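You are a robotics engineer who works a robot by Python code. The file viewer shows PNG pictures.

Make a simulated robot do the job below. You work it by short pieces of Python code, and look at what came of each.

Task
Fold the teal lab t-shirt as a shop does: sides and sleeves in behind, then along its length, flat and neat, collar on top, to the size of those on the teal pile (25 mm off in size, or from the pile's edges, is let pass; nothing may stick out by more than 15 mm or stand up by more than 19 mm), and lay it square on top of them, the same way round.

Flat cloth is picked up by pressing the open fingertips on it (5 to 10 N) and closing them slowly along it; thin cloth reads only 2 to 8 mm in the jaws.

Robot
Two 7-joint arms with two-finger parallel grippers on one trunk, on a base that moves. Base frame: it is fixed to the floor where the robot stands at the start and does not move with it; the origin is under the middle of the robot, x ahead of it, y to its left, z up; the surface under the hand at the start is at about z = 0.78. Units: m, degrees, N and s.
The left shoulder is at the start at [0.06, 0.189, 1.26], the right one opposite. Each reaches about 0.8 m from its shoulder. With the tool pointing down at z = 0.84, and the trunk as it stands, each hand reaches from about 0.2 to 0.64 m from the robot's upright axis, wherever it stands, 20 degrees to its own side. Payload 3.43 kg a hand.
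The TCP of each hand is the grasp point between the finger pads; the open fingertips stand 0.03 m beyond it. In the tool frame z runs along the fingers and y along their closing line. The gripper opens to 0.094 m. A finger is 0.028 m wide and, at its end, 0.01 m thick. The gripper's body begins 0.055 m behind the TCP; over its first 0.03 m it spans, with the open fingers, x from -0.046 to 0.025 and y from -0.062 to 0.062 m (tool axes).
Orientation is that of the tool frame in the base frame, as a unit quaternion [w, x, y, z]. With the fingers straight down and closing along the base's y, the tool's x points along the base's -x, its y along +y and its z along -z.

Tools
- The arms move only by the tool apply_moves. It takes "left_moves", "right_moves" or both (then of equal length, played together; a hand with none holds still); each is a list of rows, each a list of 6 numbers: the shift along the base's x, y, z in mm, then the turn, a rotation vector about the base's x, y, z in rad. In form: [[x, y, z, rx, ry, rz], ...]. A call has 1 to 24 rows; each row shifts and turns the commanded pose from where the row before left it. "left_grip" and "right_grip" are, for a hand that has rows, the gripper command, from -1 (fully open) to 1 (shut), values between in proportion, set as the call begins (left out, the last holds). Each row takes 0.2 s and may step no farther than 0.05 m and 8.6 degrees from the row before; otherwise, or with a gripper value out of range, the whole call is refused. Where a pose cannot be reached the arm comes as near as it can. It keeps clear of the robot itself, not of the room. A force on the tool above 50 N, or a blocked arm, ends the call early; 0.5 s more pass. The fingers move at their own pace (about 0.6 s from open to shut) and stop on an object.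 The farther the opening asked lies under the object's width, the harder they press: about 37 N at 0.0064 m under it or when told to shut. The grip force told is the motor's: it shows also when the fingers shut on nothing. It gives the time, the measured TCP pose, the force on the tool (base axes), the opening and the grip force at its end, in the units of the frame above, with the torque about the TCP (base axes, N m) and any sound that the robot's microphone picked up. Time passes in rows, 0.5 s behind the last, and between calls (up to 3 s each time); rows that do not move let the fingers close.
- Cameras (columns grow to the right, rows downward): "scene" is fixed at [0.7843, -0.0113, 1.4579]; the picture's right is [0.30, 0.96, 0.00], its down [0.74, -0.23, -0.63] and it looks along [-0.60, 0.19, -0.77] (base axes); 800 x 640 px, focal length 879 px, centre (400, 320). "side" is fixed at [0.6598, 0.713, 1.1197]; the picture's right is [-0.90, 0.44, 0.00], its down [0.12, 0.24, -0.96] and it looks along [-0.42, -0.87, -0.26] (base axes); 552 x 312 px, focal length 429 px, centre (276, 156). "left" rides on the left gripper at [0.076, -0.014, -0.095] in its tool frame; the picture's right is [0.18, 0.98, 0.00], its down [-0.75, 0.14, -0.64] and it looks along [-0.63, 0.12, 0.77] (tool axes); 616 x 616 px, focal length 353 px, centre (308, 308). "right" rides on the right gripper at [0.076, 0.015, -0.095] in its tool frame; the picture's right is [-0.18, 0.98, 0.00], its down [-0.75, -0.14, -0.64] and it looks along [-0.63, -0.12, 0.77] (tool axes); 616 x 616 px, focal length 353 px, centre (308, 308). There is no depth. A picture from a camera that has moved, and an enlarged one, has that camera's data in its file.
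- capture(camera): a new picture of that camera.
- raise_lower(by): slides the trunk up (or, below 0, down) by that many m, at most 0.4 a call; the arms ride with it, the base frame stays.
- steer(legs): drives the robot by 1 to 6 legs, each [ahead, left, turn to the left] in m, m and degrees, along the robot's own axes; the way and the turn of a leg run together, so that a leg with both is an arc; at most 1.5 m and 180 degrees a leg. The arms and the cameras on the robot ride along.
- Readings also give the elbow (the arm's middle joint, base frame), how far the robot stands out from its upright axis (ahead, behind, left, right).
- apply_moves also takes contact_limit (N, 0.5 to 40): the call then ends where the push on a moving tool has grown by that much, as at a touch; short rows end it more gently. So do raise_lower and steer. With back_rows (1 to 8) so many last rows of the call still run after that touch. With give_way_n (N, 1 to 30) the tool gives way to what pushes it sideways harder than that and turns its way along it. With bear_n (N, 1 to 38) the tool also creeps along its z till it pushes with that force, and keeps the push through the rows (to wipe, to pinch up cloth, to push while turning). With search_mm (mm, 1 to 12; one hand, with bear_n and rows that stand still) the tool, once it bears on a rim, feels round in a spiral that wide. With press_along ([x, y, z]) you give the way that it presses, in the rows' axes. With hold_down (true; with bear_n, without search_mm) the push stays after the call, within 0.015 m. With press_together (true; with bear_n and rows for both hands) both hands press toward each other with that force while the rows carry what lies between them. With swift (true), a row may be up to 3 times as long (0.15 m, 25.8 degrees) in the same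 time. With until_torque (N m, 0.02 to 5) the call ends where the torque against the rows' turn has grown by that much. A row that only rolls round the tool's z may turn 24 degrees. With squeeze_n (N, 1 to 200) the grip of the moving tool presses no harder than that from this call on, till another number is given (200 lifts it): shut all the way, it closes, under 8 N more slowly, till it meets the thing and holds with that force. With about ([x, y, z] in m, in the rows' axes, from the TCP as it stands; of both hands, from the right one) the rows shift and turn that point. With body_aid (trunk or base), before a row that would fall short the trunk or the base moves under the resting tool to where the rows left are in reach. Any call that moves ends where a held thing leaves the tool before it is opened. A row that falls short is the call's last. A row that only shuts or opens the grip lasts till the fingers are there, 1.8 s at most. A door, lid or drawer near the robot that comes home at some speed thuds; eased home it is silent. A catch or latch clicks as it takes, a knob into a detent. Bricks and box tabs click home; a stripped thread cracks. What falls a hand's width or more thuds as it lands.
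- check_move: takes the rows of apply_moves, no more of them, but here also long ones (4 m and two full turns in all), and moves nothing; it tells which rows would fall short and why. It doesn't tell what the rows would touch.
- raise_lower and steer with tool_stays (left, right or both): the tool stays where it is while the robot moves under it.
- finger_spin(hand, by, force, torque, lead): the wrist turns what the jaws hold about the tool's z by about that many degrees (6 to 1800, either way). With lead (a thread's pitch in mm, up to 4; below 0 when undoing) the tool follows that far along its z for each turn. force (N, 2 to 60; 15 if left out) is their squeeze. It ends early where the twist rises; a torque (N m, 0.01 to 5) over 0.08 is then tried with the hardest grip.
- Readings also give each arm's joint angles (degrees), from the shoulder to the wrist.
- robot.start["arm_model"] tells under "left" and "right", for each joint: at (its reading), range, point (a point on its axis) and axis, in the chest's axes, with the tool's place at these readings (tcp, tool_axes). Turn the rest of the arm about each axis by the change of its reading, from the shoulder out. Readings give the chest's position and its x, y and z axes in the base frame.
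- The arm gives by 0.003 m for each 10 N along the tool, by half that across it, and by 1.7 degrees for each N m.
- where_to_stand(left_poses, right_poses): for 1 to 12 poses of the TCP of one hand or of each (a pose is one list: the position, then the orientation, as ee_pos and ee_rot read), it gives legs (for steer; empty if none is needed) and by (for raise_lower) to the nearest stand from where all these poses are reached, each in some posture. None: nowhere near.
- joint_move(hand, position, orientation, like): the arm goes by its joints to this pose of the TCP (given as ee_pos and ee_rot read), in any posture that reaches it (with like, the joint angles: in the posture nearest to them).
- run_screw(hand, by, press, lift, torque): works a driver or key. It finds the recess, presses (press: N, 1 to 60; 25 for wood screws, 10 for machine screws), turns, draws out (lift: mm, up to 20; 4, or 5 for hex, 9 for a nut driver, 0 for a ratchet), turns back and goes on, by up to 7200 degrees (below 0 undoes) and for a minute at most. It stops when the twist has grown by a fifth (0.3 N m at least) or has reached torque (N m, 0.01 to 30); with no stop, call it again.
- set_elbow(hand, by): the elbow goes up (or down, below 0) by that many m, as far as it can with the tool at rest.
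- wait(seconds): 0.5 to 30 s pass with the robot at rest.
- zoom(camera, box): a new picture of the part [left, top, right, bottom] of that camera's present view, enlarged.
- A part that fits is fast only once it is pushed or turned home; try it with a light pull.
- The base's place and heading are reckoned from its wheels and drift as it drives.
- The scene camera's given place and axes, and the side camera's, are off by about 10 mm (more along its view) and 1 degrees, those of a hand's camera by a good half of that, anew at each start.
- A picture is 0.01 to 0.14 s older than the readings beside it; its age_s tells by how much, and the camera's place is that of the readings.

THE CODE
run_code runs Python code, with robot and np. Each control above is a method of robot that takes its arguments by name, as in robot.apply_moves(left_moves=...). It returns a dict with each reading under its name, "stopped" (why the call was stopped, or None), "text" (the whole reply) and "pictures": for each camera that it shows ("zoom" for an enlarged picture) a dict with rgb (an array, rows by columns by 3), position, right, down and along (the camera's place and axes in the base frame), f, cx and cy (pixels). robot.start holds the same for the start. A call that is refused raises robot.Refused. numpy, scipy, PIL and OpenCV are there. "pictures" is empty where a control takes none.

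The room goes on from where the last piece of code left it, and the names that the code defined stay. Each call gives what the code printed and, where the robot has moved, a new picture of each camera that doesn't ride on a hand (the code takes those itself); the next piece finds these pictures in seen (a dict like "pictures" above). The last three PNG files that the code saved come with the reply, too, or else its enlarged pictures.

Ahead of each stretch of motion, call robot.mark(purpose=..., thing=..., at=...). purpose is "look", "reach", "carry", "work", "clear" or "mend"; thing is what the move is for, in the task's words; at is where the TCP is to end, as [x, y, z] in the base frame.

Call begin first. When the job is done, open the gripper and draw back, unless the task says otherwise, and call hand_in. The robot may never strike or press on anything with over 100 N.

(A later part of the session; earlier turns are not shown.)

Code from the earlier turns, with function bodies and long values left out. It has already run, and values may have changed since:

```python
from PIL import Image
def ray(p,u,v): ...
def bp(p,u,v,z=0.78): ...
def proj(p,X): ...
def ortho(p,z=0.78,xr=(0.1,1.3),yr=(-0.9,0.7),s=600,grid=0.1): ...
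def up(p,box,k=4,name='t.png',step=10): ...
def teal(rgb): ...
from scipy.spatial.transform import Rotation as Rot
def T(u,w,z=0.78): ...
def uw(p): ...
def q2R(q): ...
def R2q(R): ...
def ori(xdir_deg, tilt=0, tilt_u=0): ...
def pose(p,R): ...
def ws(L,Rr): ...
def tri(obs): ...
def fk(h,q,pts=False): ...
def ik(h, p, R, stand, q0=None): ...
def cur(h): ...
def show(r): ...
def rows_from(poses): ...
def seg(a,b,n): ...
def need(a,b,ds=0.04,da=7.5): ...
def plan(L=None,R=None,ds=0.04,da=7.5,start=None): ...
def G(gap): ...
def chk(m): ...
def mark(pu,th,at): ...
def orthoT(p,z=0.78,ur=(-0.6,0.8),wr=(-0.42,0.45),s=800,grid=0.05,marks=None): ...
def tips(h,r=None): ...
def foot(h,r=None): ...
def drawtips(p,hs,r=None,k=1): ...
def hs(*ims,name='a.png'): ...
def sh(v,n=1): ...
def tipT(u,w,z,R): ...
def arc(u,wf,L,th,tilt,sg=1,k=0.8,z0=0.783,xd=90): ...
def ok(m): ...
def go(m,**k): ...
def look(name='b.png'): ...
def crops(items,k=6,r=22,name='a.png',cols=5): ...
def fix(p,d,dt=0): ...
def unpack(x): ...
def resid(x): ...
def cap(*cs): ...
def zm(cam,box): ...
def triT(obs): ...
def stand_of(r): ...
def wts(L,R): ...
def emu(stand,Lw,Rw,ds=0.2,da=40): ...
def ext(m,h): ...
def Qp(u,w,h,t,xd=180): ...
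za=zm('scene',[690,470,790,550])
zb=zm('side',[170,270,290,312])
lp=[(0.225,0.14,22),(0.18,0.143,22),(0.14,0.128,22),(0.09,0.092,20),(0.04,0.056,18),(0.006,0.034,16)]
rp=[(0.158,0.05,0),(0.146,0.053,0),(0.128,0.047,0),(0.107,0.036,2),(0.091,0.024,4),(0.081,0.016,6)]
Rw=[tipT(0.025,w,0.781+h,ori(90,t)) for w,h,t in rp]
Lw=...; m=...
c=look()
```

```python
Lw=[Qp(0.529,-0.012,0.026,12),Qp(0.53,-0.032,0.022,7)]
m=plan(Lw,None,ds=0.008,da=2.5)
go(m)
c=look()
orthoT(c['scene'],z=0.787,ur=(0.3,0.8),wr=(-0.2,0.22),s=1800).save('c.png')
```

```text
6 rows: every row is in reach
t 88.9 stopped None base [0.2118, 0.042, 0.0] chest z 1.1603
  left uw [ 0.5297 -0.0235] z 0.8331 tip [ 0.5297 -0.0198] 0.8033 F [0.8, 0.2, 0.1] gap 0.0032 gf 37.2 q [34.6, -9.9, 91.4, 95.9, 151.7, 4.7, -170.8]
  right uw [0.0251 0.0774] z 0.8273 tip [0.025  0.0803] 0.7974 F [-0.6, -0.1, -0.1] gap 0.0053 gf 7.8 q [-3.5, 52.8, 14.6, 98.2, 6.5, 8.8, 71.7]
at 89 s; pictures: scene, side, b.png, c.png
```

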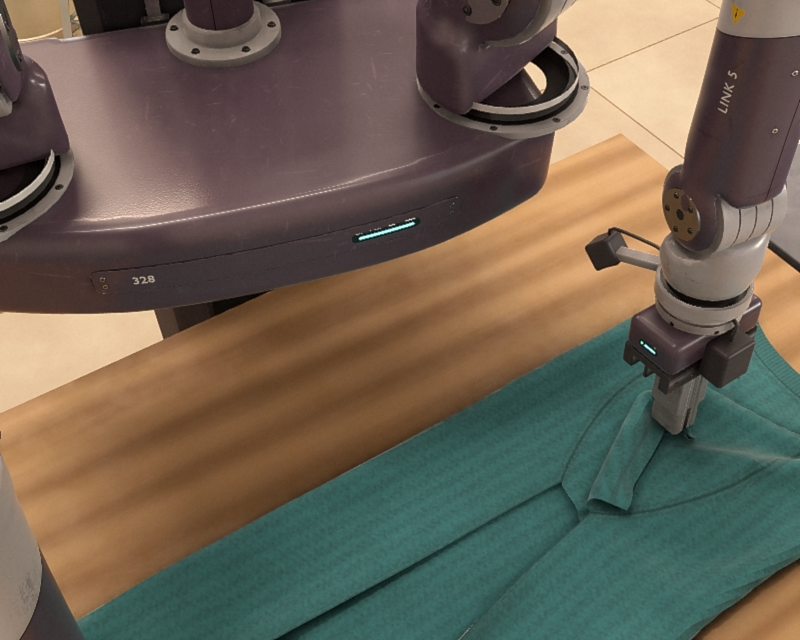

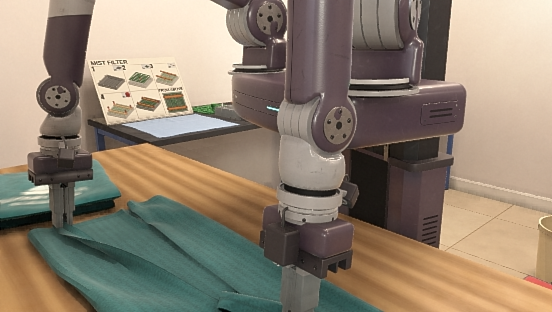

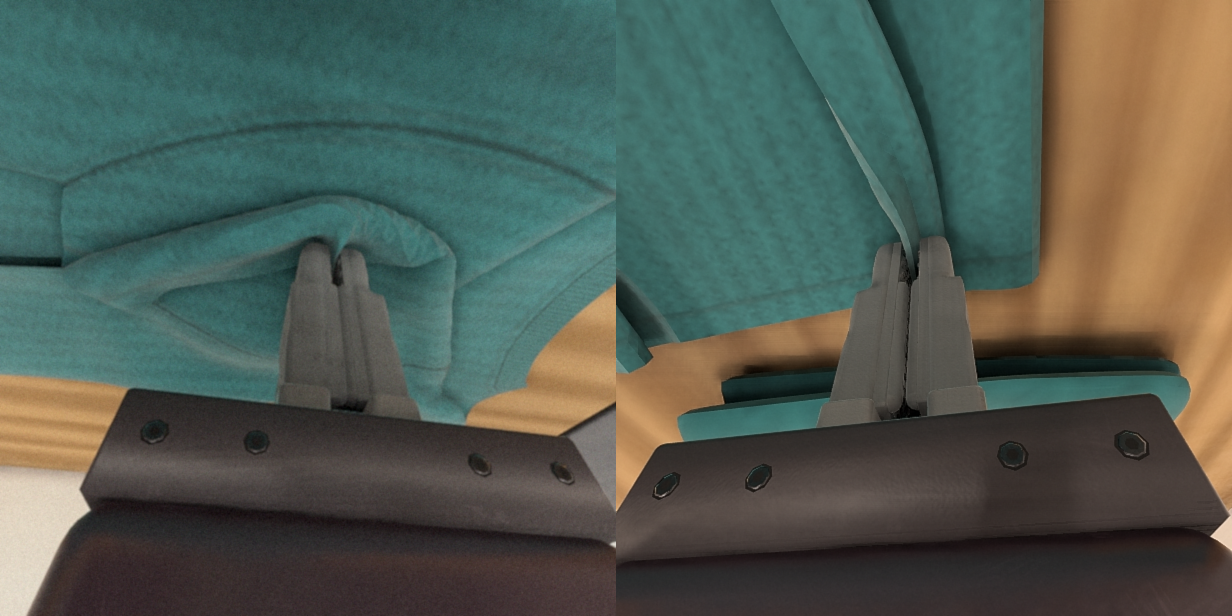

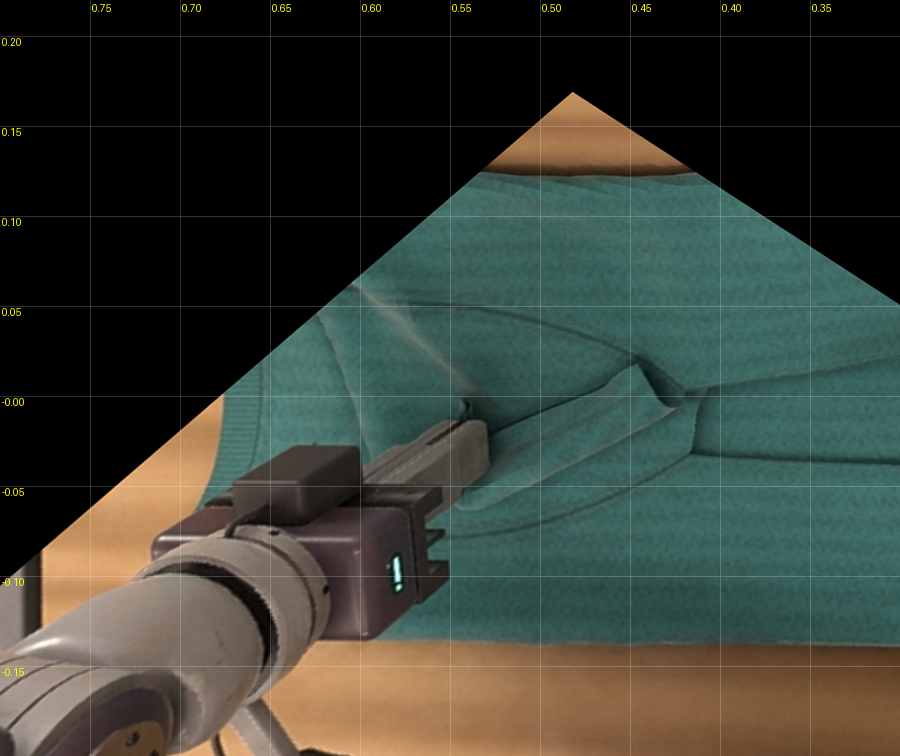

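```python
lp=[(0.0,0.07,8),(0.05,0.125,10),(0.11,0.172,14),(0.17,0.186,18),(0.225,0.177,22),(0.27,0.148,22)]
rp=[(0.088,0.021,6),(0.10,0.031,5),(0.118,0.044,3),(0.138,0.055,0),(0.155,0.055,0),(0.167,0.047,0)]
Lw=[Qp(0.527,w,h,t) for w,h,t in lp]; Rw=[tipT(0.025,w,0.781+h,ori(90,t)) for w,h,t in rp]
mark('mend','teal lab t-shirt, reset the far crease',Lw[-1][0])
m=plan(Lw,Rw,ds=0.036)
go(m)
hs(Image.fromarray(zm('scene',[560,400,800,640])['rgb']));
```

```text
14 rows: left hand would fall short: row 8 (row 8: joint 4 at its end (1 is at the shoulder); short by 0.022 m and 1.0 degrees; another posture of the arm reaches the last pose; with body_aid the robot looks for a place from which the rows are in reach)
Traceback (most recent call last):
  File "code52", line 7, in <module>
    go(m)
    ~~^^^
  File "code17", line 6, in go
    assert ok(m),'not in reach'
           ~~^^^
AssertionError: not in reach
at 89 s; pictures: scene, side
```

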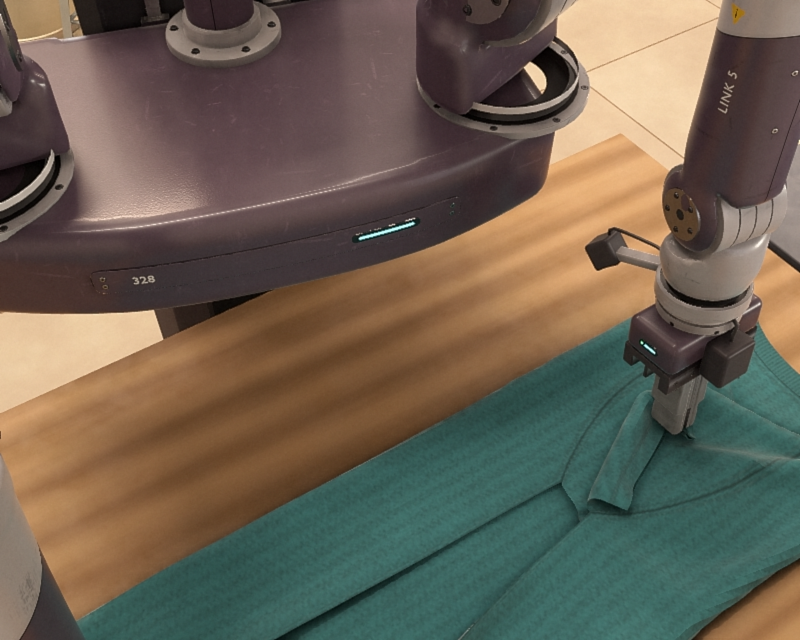

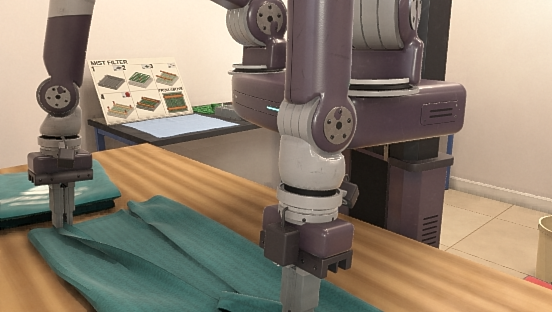

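```python
for lp in ([(0.0,0.06,8),(0.04,0.095,10),(0.10,0.145,14),(0.17,0.18,18),(0.225,0.175,22),(0.27,0.148,22)],
           [(0.0,0.06,5),(0.04,0.095,4),(0.10,0.145,6),(0.17,0.18,12),(0.225,0.175,18),(0.27,0.148,22)],
           [(0.0,0.06,10),(0.04,0.095,14),(0.10,0.145,18),(0.17,0.18,22),(0.225,0.175,22),(0.27,0.148,22)]):
    Lw=[Qp(0.527,w,h,t) for w,h,t in lp]
    for ds in (0.036,0.025):
        m=plan(Lw,Rw,ds=ds); ok(m)
```

```text
14 rows: every row is in reach
19 rows: every row is in reach
14 rows: left hand would fall short: row 6 (row 6: the arm can't take that pose from this posture; short by 0.025 m and 1.0 degrees; another posture of the arm reaches the last pose; with body_aid the robot looks for a place from which the rows are in reach)
20 rows: left hand would fall short: row 8 (row 8: the arm can't take that pose from this posture; short by 0.014 m and 0.0 degrees; another posture of the arm reaches the last pose; with body_aid the robot looks for a place from which the rows are in reach)
14 rows: every row is in reach
19 rows: every row is in reach
at 89 s; pictures: scene, side
```

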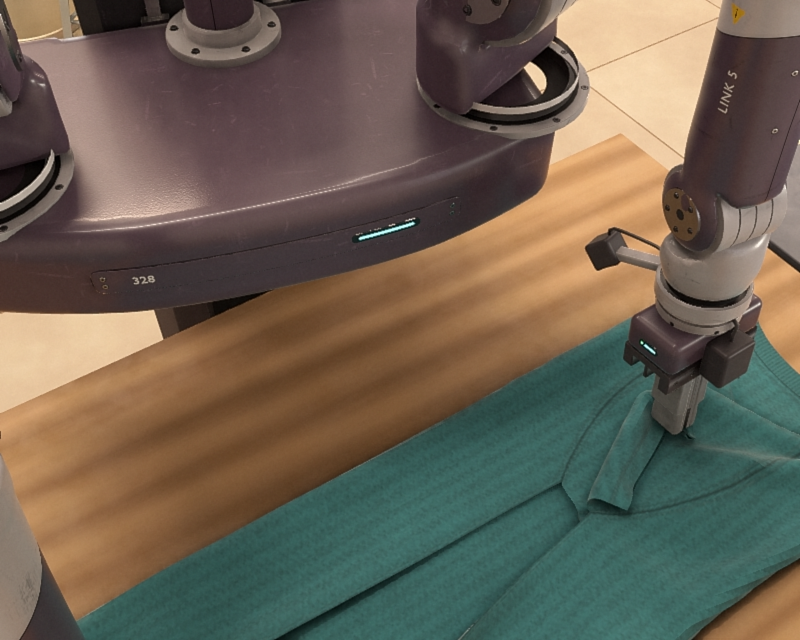

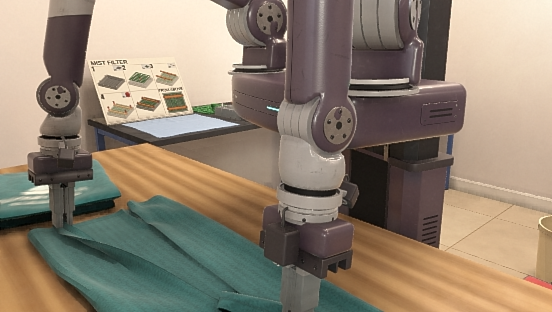

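```python
go(plan(Lw,Rw,ds=0.036))
hs(Image.fromarray(zm('scene',[560,400,800,640])['rgb']));
```

```text
14 rows: every row is in reach
t 92.5 stopped None base [0.2118, 0.042, 0.0] chest z 1.1618
  left uw [0.5273 0.2692] z 0.9609 tip [0.5272 0.2805] 0.9331 F [0.0, -0.3, -0.4] gap 0.0032 gf 37.3 q [23.5, 50.5, -12.8, 111.6, 19.8, 9.2, -26.8]
  right uw [0.0257 0.1668] z 0.8588 tip [0.0259 0.1669] 0.8288 F [0.2, -0.5, -0.3] gap 0.0053 gf 6.9 q [-6.0, 63.0, 5.9, 73.6, 0.7, 37.2, 79.6]
at 93 s; pictures: scene, side, a.png
```

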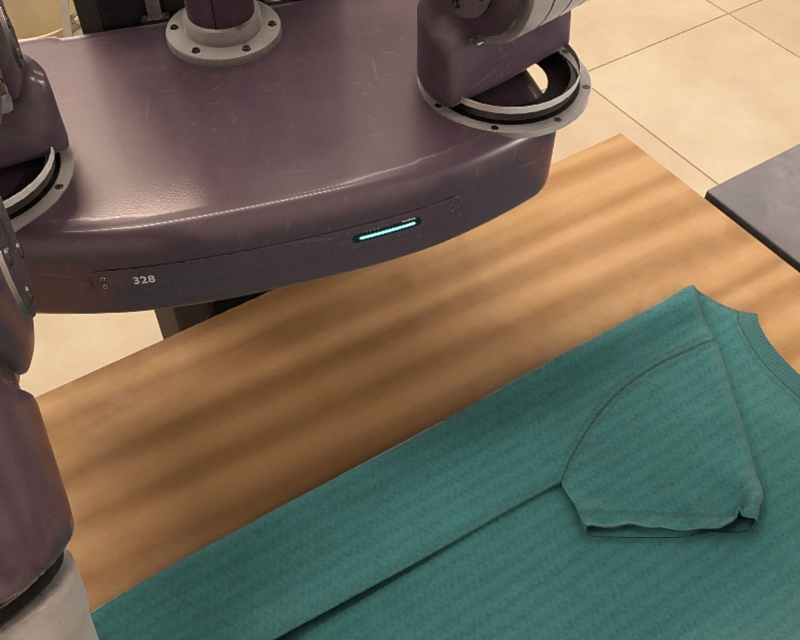

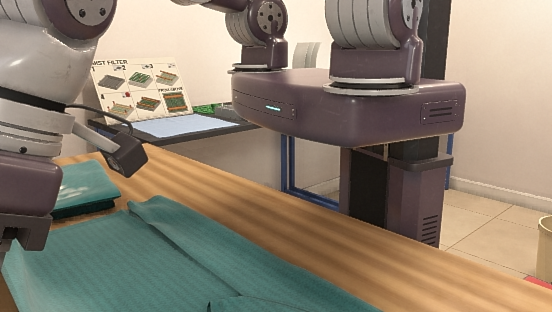

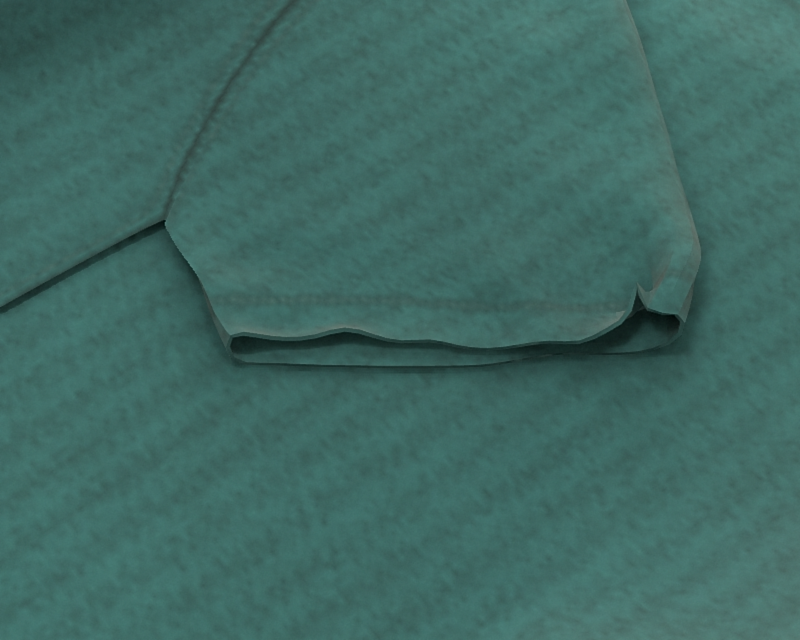

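```python
lp=[(0.225,0.14,22),(0.18,0.143,22),(0.14,0.128,22),(0.09,0.092,20),(0.04,0.056,18),(0.009,0.034,16)]
rp=[(0.158,0.05,0),(0.146,0.053,0),(0.128,0.047,0),(0.107,0.036,2),(0.092,0.024,4),(0.083,0.017,6)]
Lw=[Qp(0.528,w,h,t) for w,h,t in lp]; Rw=[tipT(0.025,w,0.781+h,ori(90,t)) for w,h,t in rp]
mark('work','teal lab t-shirt, fold far side and sleeve in',Lw[-1][0])
go(plan(Lw,Rw,ds=0.028))
Lw=[Qp(0.528,0.008,0.036,16),Qp(0.528,0.007,0.042,16),Qp(0.528,0.012,0.07,14),Qp(0.528,0.025,0.095,12)]
Rw=[tipT(0.025,0.082,0.799,ori(90,6)),tipT(0.025,0.078,0.806,ori(90,5)),tipT(0.025,0.072,0.835,ori(90,3)),tipT(0.028,0.07,0.865,ori(90,0))]
mark('clear','teal lab t-shirt, far flap',Lw[-1][0])
go(plan(Lw,Rw,ds=0.03),left_grip=G(0.05),right_grip=G(0.046))
c=look()
orthoT(c['scene'],z=0.787,ur=(-0.05,0.8),wr=(-0.2,0.22),s=1300).save('c.png')
hs(Image.fromarray(zm('scene',[560,400,800,640])['rgb']),Image.fromarray(zm('side',[10,185,210,300])['rgb']));
```

```text
14 rows: every row is in reach
t 96.1 stopped None base [0.2118, 0.042, 0.0] chest z 1.16
  left uw [0.5286 0.0131] z 0.8466 tip [0.5287 0.0213] 0.8177 F [0.2, -0.1, 0.1] gap 0.0032 gf 37.2 q [33.7, -15.3, 94.5, 94.2, 150.6, 9.9, -168.4]
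  right uw [0.0239 0.0809] z 0.8273 tip [0.0237 0.0838] 0.7974 F [-0.1, -0.5, 0.7] gap 0.0056 gf 7.1 q [-3.5, 62.9, -5.0, 108.8, 6.5, 7.6, 71.8]
5 rows: every row is in reach
t 97.8 stopped None base [0.2118, 0.042, 0.0] chest z 1.1599
  left uw [0.5279 0.0296] z 0.9065 tip [0.5278 0.036 ] 0.8772 F [-0.1, 0.1, 0.2] gap 0.05 gf 0.0 q [31.2, -4.5, 63.5, 113.0, 139.1, 5.2, -154.5]
  right uw [0.028  0.0697] z 0.8956 tip [0.0281 0.0699] 0.8656 F [0.2, -0.2, -0.2] gap 0.0455 gf 0.2 q [-4.1, 53.4, -7.3, 112.3, 0.9, 21.3, 77.8]
at 98 s; pictures: scene, side, b.png, c.png, a.png
```

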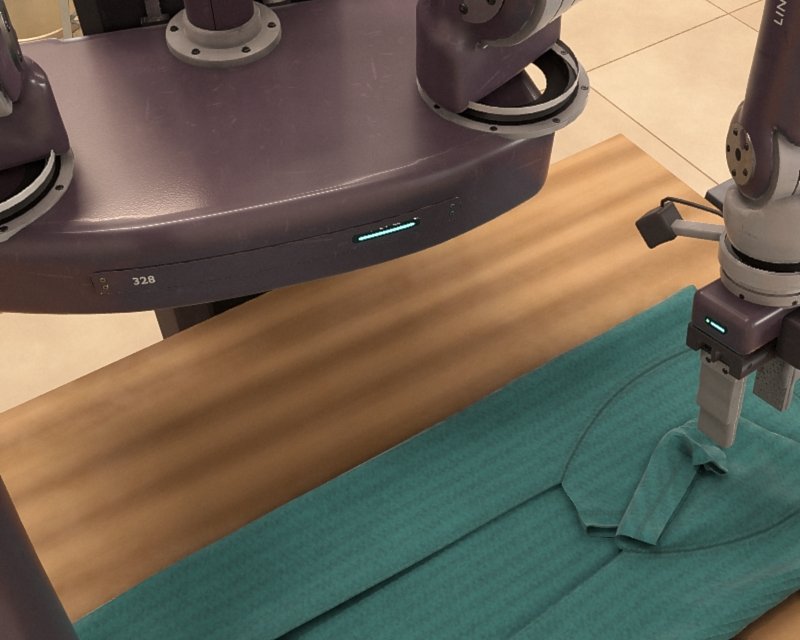

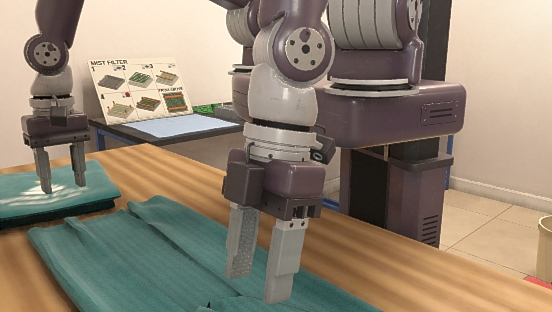

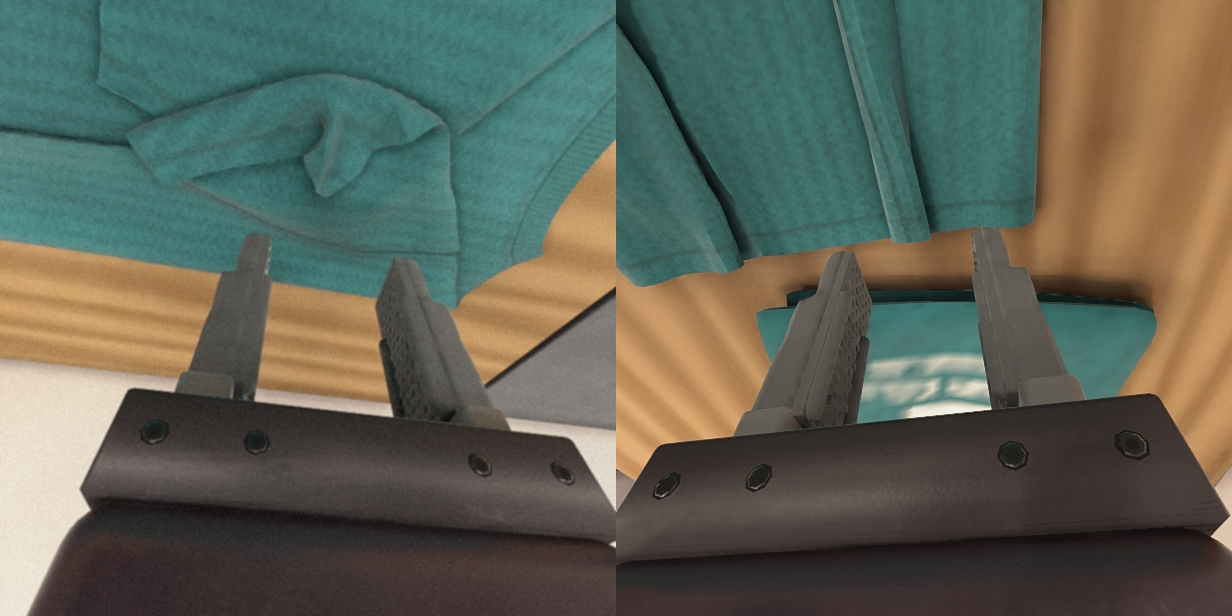

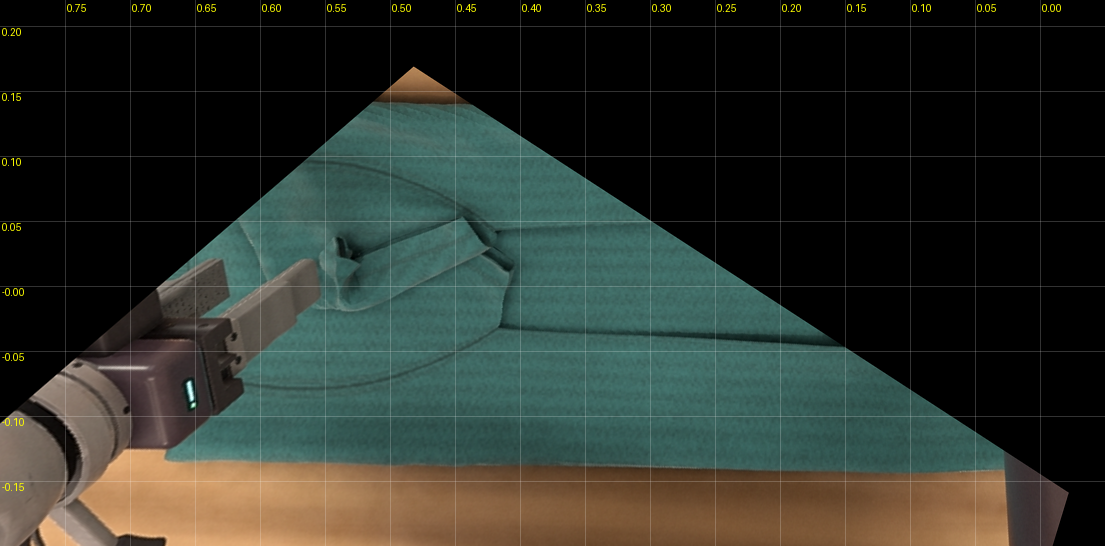

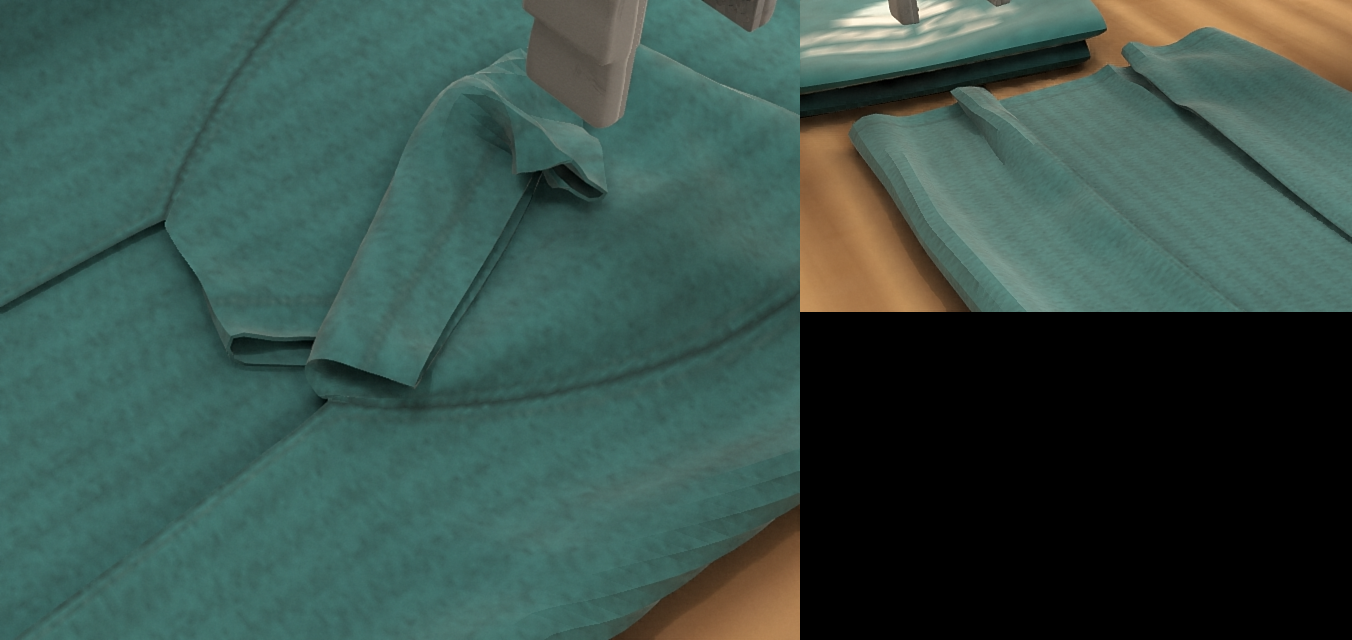

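```python
za=zm('scene',[660,400,780,496]); zb=zm('left',[260,60,420,220]); zc=zm('side',[20,200,120,257]); zd=zm('right',[200,110,360,270])
hs(up(za,(0,0,800,640),1,None,20),up(zb,(0,0,616,616),1,None,20))
hs(up(zc,(0,0,552,312),1,None,20),up(zd,(0,0,616,616),1,None,20),name='b.png');
```

```text
at 98 s; pictures: a.png, b.png
```

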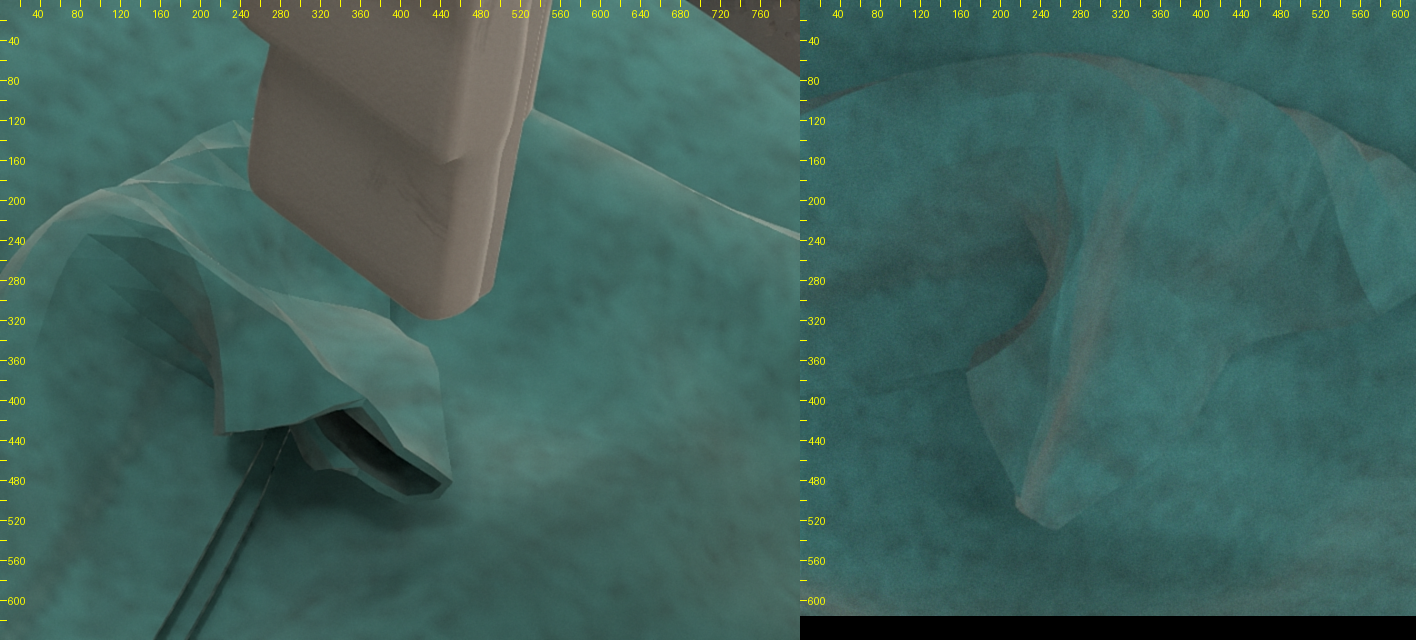

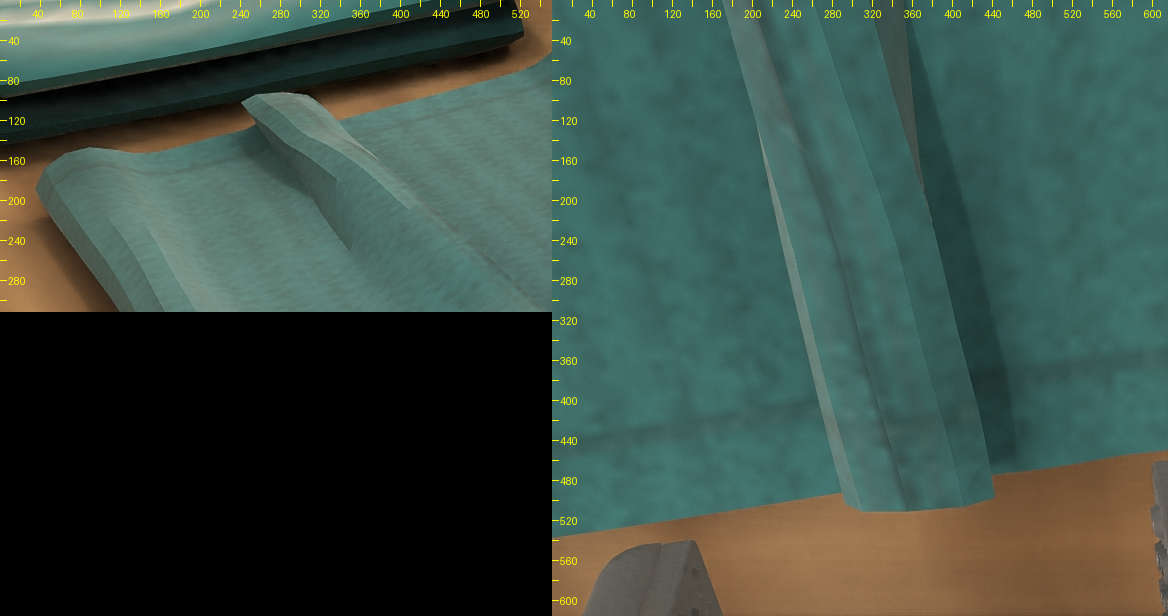

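```python
print('lip +w',triT([(zd,442,498),(zc,241,102)]),'lip -w',triT([(zd,292,505),(zc,310,96)]))
print('tip',triT([(za,452,483),(zb,258,529)]),'ridge',triT([(za,365,398),(zb,222,500)]),'side',triT([(za,215,434),(zb,167,372)]),'side2',triT([(za,430,350),(zb,432,345)]))
def st_uw(u,w,hd,z): p=T(u,w); return (p[0],p[1],hd,z)
print(st_uw(0.219,-0.407,0,1.16))
def caps(h,q,st):
    t,Rt,pts=fk(h,q,True); Rs=Rot.from_euler('z',st[2],degrees=True); o=np.array([st[0],st[1],st[3]])
    pts=[Rs.apply(p)+o for p in [pts[0],pts[1],pts[2],pts[3],pts[5],t-Rt[:,2]*0.06,t+Rt[:,2]*0.03]]
    return np.concatenate([np.linspace(a,b,8) for a,b in zip(pts[:-1],pts[1:])])
from scipy.spatial.distance import cdist
def both(Lp,Rp,st,ql=None,qr=None):
    a,ea=ik('left',*Lp,st,ql if ql is not None else [0,70,5,80,0,25,0]); b,eb=ik('right',*Rp,st,qr if qr is not None else [0,60,20,90,0,10,0])
    print('  L',a,ea,'R',b,eb,'min dist',cdist(caps('left',a,st),caps('right',b,st)).min().round(3))
for (bu,bw) in [(0.219,-0.407)]:
    both(tipT(0.02,0.11,0.783,ori(180)),tipT(0.02,-0.115,0.783,ori(180)),st_uw(bu,bw,0,1.17))
    both(tipT(0.02,0.11,1.08,ori(180)),tipT(0.02,-0.115,1.08,ori(180)),st_uw(bu,bw,0,1.39))
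    for u,h in [(0.185,0.30),(0.28,0.21),(0.38,0.12),(0.45,0.06),(0.495,0.03),(0.53,0.03)]:
        print(u,h); both(tipT(u,0.11,0.783+h,ori(180)),tipT(u,-0.115,0.783+h,ori(180)),st_uw(bu+0.165,bw,0,1.39))
```

```text
lip +w (array([0.0094, 0.0697]), np.float64(0.8029), [0.0034, 0.0034]) lip -w (array([0.0093, 0.0468]), np.float64(0.7979), [0.0024, 0.0024])
tip (array([0.5287, 0.0439]), np.float64(0.8089), [0.0003, 0.0003]) ridge (array([0.5212, 0.0326]), np.float64(0.8203), [0.0005, 0.0005]) side (array([0.5108, 0.0228]), np.float64(0.8072), [0.0011, 0.0011]) side2 (array([0.5515, 0.0229]), np.float64(0.7893), [0.002, 0.002])
(np.float64(0.16024790253169519), np.float64(-0.06259231996260027), 0, 1.16)
  L [-26.  87.  -6.  50.   0.  49.  42.] 0.0 R [-16.  46.  28. 111.   0.  -5.  -0.] 0.0 min dist 0.151
  L [-26.  75.  -6.  59.   0.  52.  42.] 0.0 R [-16.  33.  24. 120.  -0.   3.   0.] 0.0 min dist 0.159
0.185 0.3
  L [-26.  75.  -6.  59.   0.  52.  42.] 0.0 R [-16.  32.  23. 121.  -0.   4.   0.] 0.0 min dist 0.159
0.28 0.21
  L [-17.  75.   1.  71.   0.  33.  33.] 0.0 R [-34.  49.  27. 107.  -0.  -3.  18.] 0.0 min dist 0.138
0.38 0.12
  L [-7. 83.  6. 71.  0. 20. 22.] 0.0 R [-50.  73.  14.  92.  17.   0.  17.] 0.0 min dist 0.111
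0.45 0.06
  L [ 2. 92.  6. 65.  0. 17. 13.] 0.0 R [-58.  86.  15.  69.   0.  10.  42.] 0.0 min dist 0.13
0.495 0.03
  L [ 8. 98.  5. 60.  0. 16.  7.] 0.0 R [-63.  98.   8.  55.   0.  19.  47.] 0.0 min dist 0.152
0.53 0.03
  L [13. 98.  6. 61.  0. 16.  3.] 0.0 R [-66. 104.   3.  46.   0.  27.  50.] 0.0 min dist 0.162
at 98 s; pictures: none, as the robot has not moved
```

```python
mark('mend','teal lab t-shirt, curled far cuff and hem edge',T(0.527,0.045,0.83))
r=show(robot.steer(legs=[[-0.052,-0.105,0]])); print(r.get('cut short'))
Rw=[tipT(0.0,0.03,0.855,ori(90)),tipT(0.026,0.059,0.82,ori(90))]
for xd,mid in ((90,135),(270,225)):
    Lw=[tipT(0.49,0.0,0.875,ori(mid,0)),tipT(0.527,0.04,0.835,ori(xd,-14))]
    m=plan(Lw,Rw)
    if ok(m): break
go(m,left_grip=G(0.038),right_grip=G(0.036))
c=look()
hs(orthoT(c['left'],z=0.805,ur=(0.44,0.62),wr=(-0.05,0.13),s=3300,grid=0.02,marks=foot('left')),orthoT(c['right'],z=0.80,ur=(-0.06,0.12),wr=(-0.02,0.16),s=3300,grid=0.02,marks=foot('right')));
hs(drawtips(c['scene'],['left','right']),drawtips(c['side'],['left','right']),name='c.png');
```

```text
t 99.5 stopped None base [0.1589, -0.071, 0.3] chest z 1.16
  left uw [ 0.4353 -0.0507] z 0.9064 tip [ 0.4354 -0.0443] 0.8771 F [-0.1, 0.2, 0.3] gap 0.05 gf 0.1 q [31.0, -4.5, 63.7, 112.7, 139.3, 5.0, -154.5]
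  right uw [-0.0639 -0.0108] z 0.895 tip [-0.0637 -0.0106] 0.865 F [-0.2, -0.6, -0.3] gap 0.0455 gf 0.1 q [-4.0, 53.5, -7.3, 112.2, 1.0, 21.4, 77.7]
None
14 rows: every row is in reach
14 rows: every row is in reach
t 104.1 stopped None base [0.1589, -0.0709, 0.3] chest z 1.1608
  left uw [0.5282 0.0475] z 0.8637 tip [0.5281 0.0402] 0.8346 F [0.0, 0.2, 0.2] gap 0.0381 gf 0.0 q [36.2, 54.6, 6.8, 95.4, -8.0, 36.7, -103.5]
  right uw [0.0272 0.0595] z 0.8505 tip [0.0272 0.0594] 0.8205 F [-0.1, -0.8, 0.1] gap 0.0364 gf 0.1 q [-17.0, 67.4, -9.4, 93.2, 0.0, 28.8, 91.5]
at 104 s; pictures: scene, side, b.png, a.png, c.png
```

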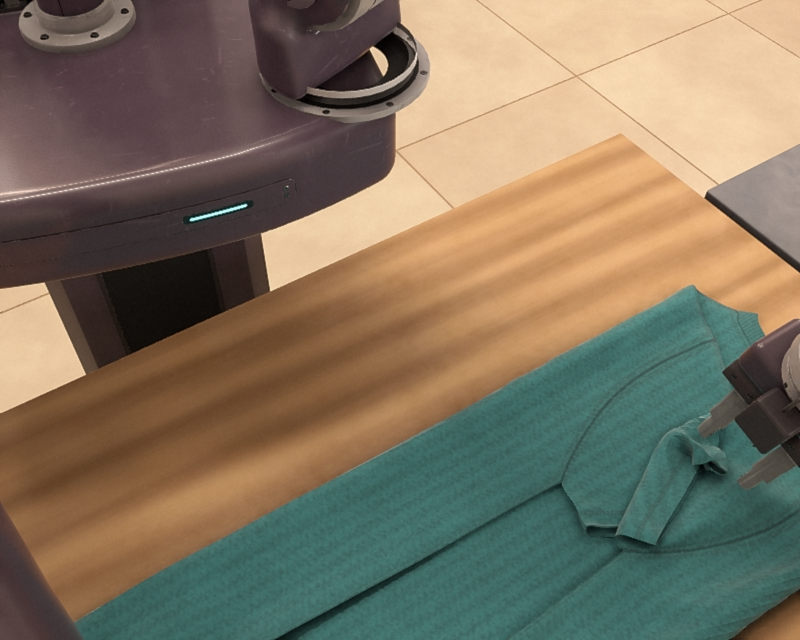

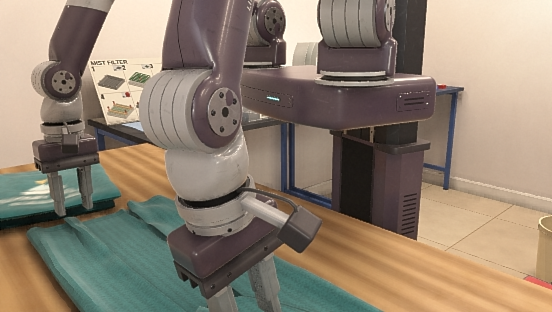

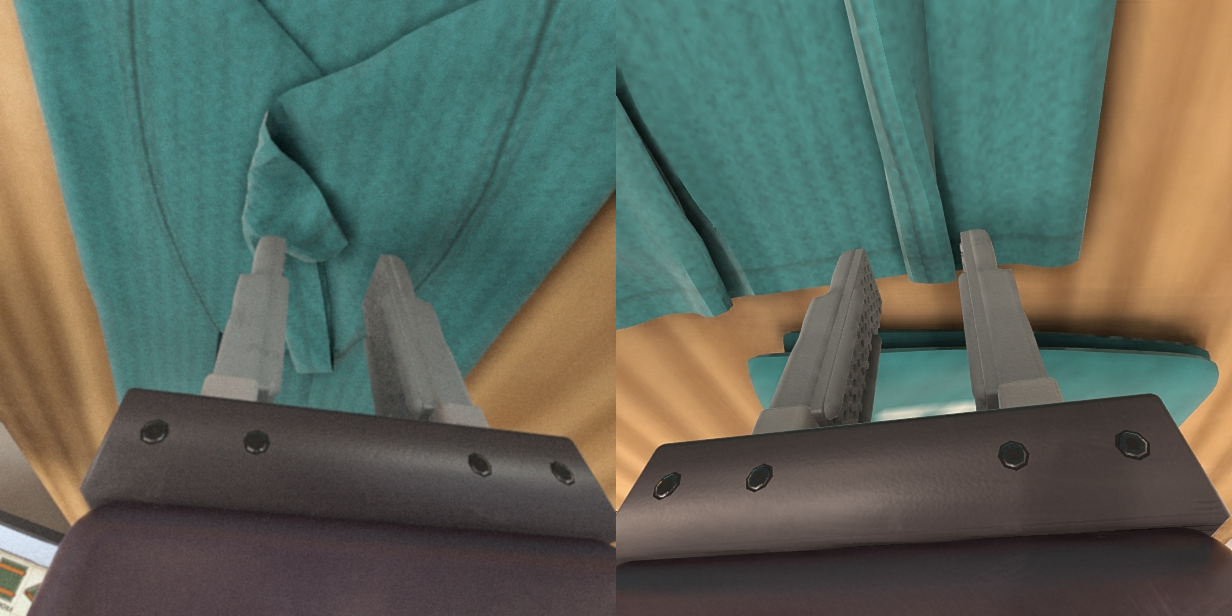

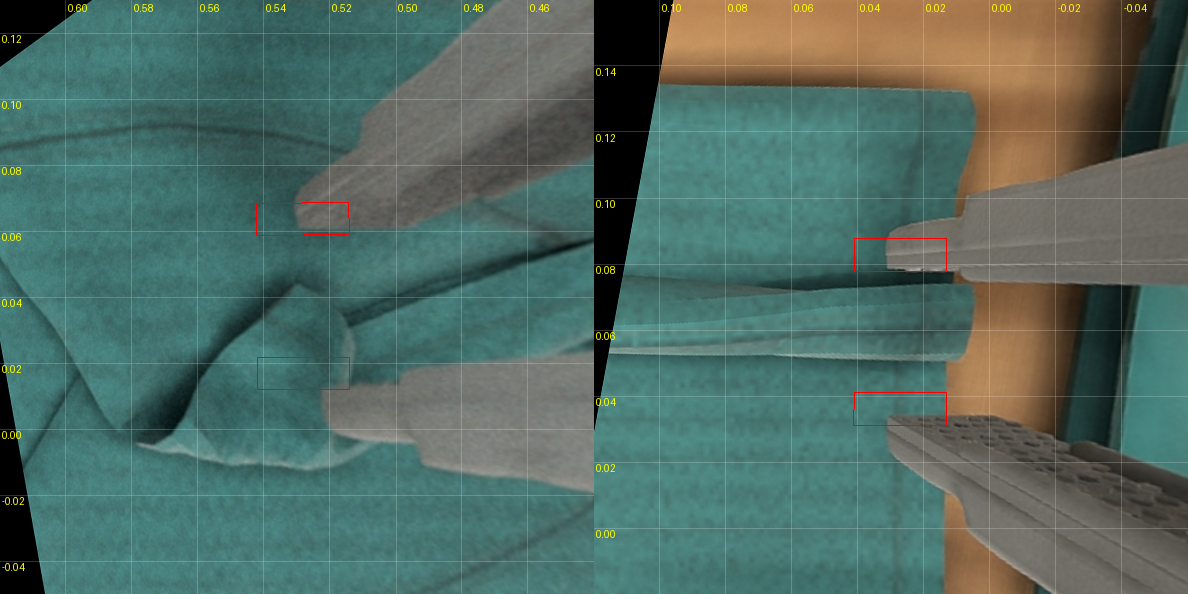

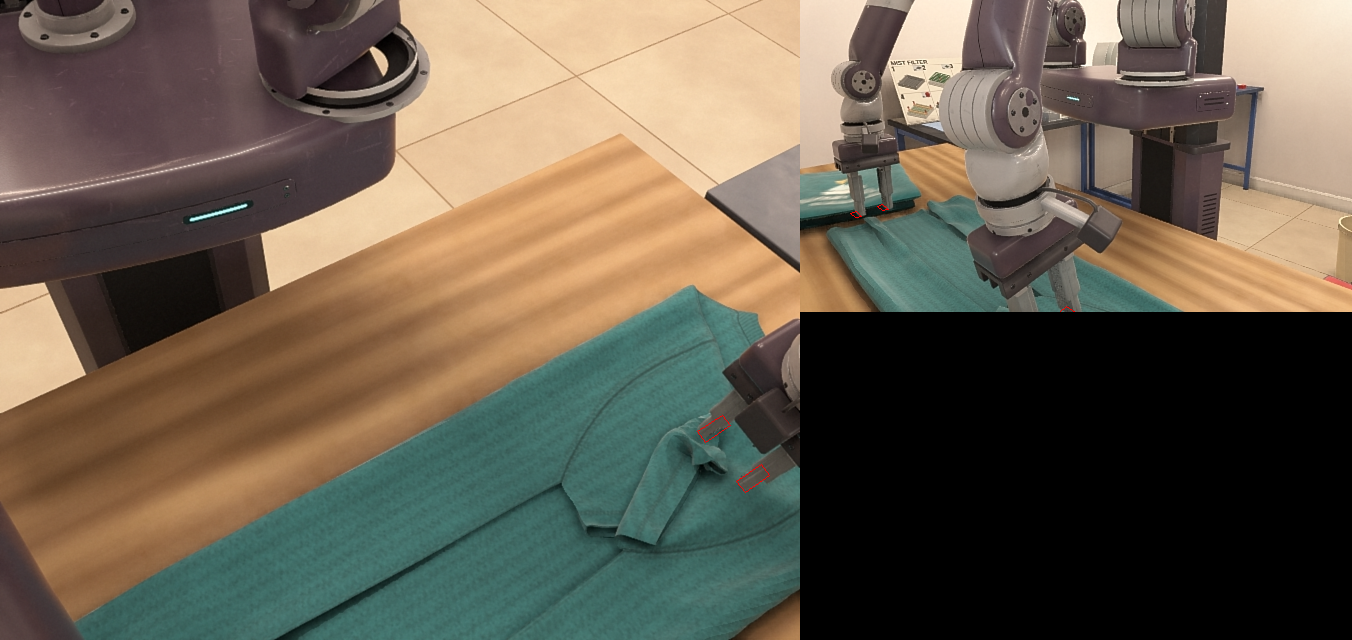

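```python
go(plan([tipT(0.529,0.034,0.802,ori(90,-14))],[tipT(0.027,0.062,0.7905,ori(90))],ds=0.012))
c0=cap('left','right')
go(plan([tipT(0.529,0.031,0.801,ori(90,-14))],[cur('right')],ds=0.012),left_grip=G(0.022),right_grip=G(0.02))
go(plan([tipT(0.529,0.027,0.80,ori(90,-14))],[cur('right')],ds=0.002),left_grip=1,right_grip=1)
c=look()
hs(Image.fromarray(c0['left']['rgb']),Image.fromarray(c0['right']['rgb']),name='c.png')
hs(Image.fromarray(zm('scene',[620,390,800,534])['rgb']),Image.fromarray(zm('side',[20,200,120,257])['rgb']));
```

```text
3 rows: every row is in reach
t 105.8 stopped None base [0.1589, -0.0709, 0.3] chest z 1.1608
  left uw [0.5286 0.0419] z 0.832 tip [0.5287 0.0346] 0.8029 F [0.1, 0.3, 0.2] gap 0.0381 gf 0.0 q [36.3, 58.2, 8.5, 93.8, -9.5, 32.8, -102.5]
  right uw [0.0269 0.0621] z 0.8204 tip [0.0269 0.062 ] 0.7904 F [0.1, -0.5, -0.1] gap 0.0364 gf 0.1 q [-16.9, 71.7, -8.5, 89.5, 0.0, 27.2, 91.5]
1 rows: every row is in reach
t 107.3 stopped None base [0.1589, -0.0709, 0.3] chest z 1.1608
  left uw [0.5292 0.0383] z 0.8293 tip [0.529  0.0312] 0.8002 F [0.0, 0.2, 0.3] gap 0.022 gf 0.1 q [36.9, 58.2, 8.8, 94.2, -8.8, 32.0, -103.1]
  right uw [0.0272 0.0618] z 0.8205 tip [0.0271 0.0617] 0.7905 F [0.3, -0.9, 0.0] gap 0.0206 gf 0.0 q [-17.0, 71.7, -8.5, 89.5, -0.1, 27.3, 91.6]
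3 rows: every row is in reach
t 108.2 stopped None base [0.1589, -0.0709, 0.3] chest z 1.1608
  left uw [0.5293 0.0342] z 0.8297 tip [0.5293 0.0269] 0.8006 F [0.0, 0.4, 0.3] gap 0.0018 gf 36.8 q [36.8, 57.7, 9.2, 94.9, -10.0, 31.6, -102.4]
  right uw [0.0263 0.0617] z 0.8209 tip [0.0264 0.0617] 0.7909 F [0.3, -0.2, 0.2] gap 0.0028 gf 7.2 q [-16.7, 71.5, -8.4, 89.7, 0.6, 27.0, 90.6]
at 108 s; pictures: scene, side, b.png, c.png, a.png
```

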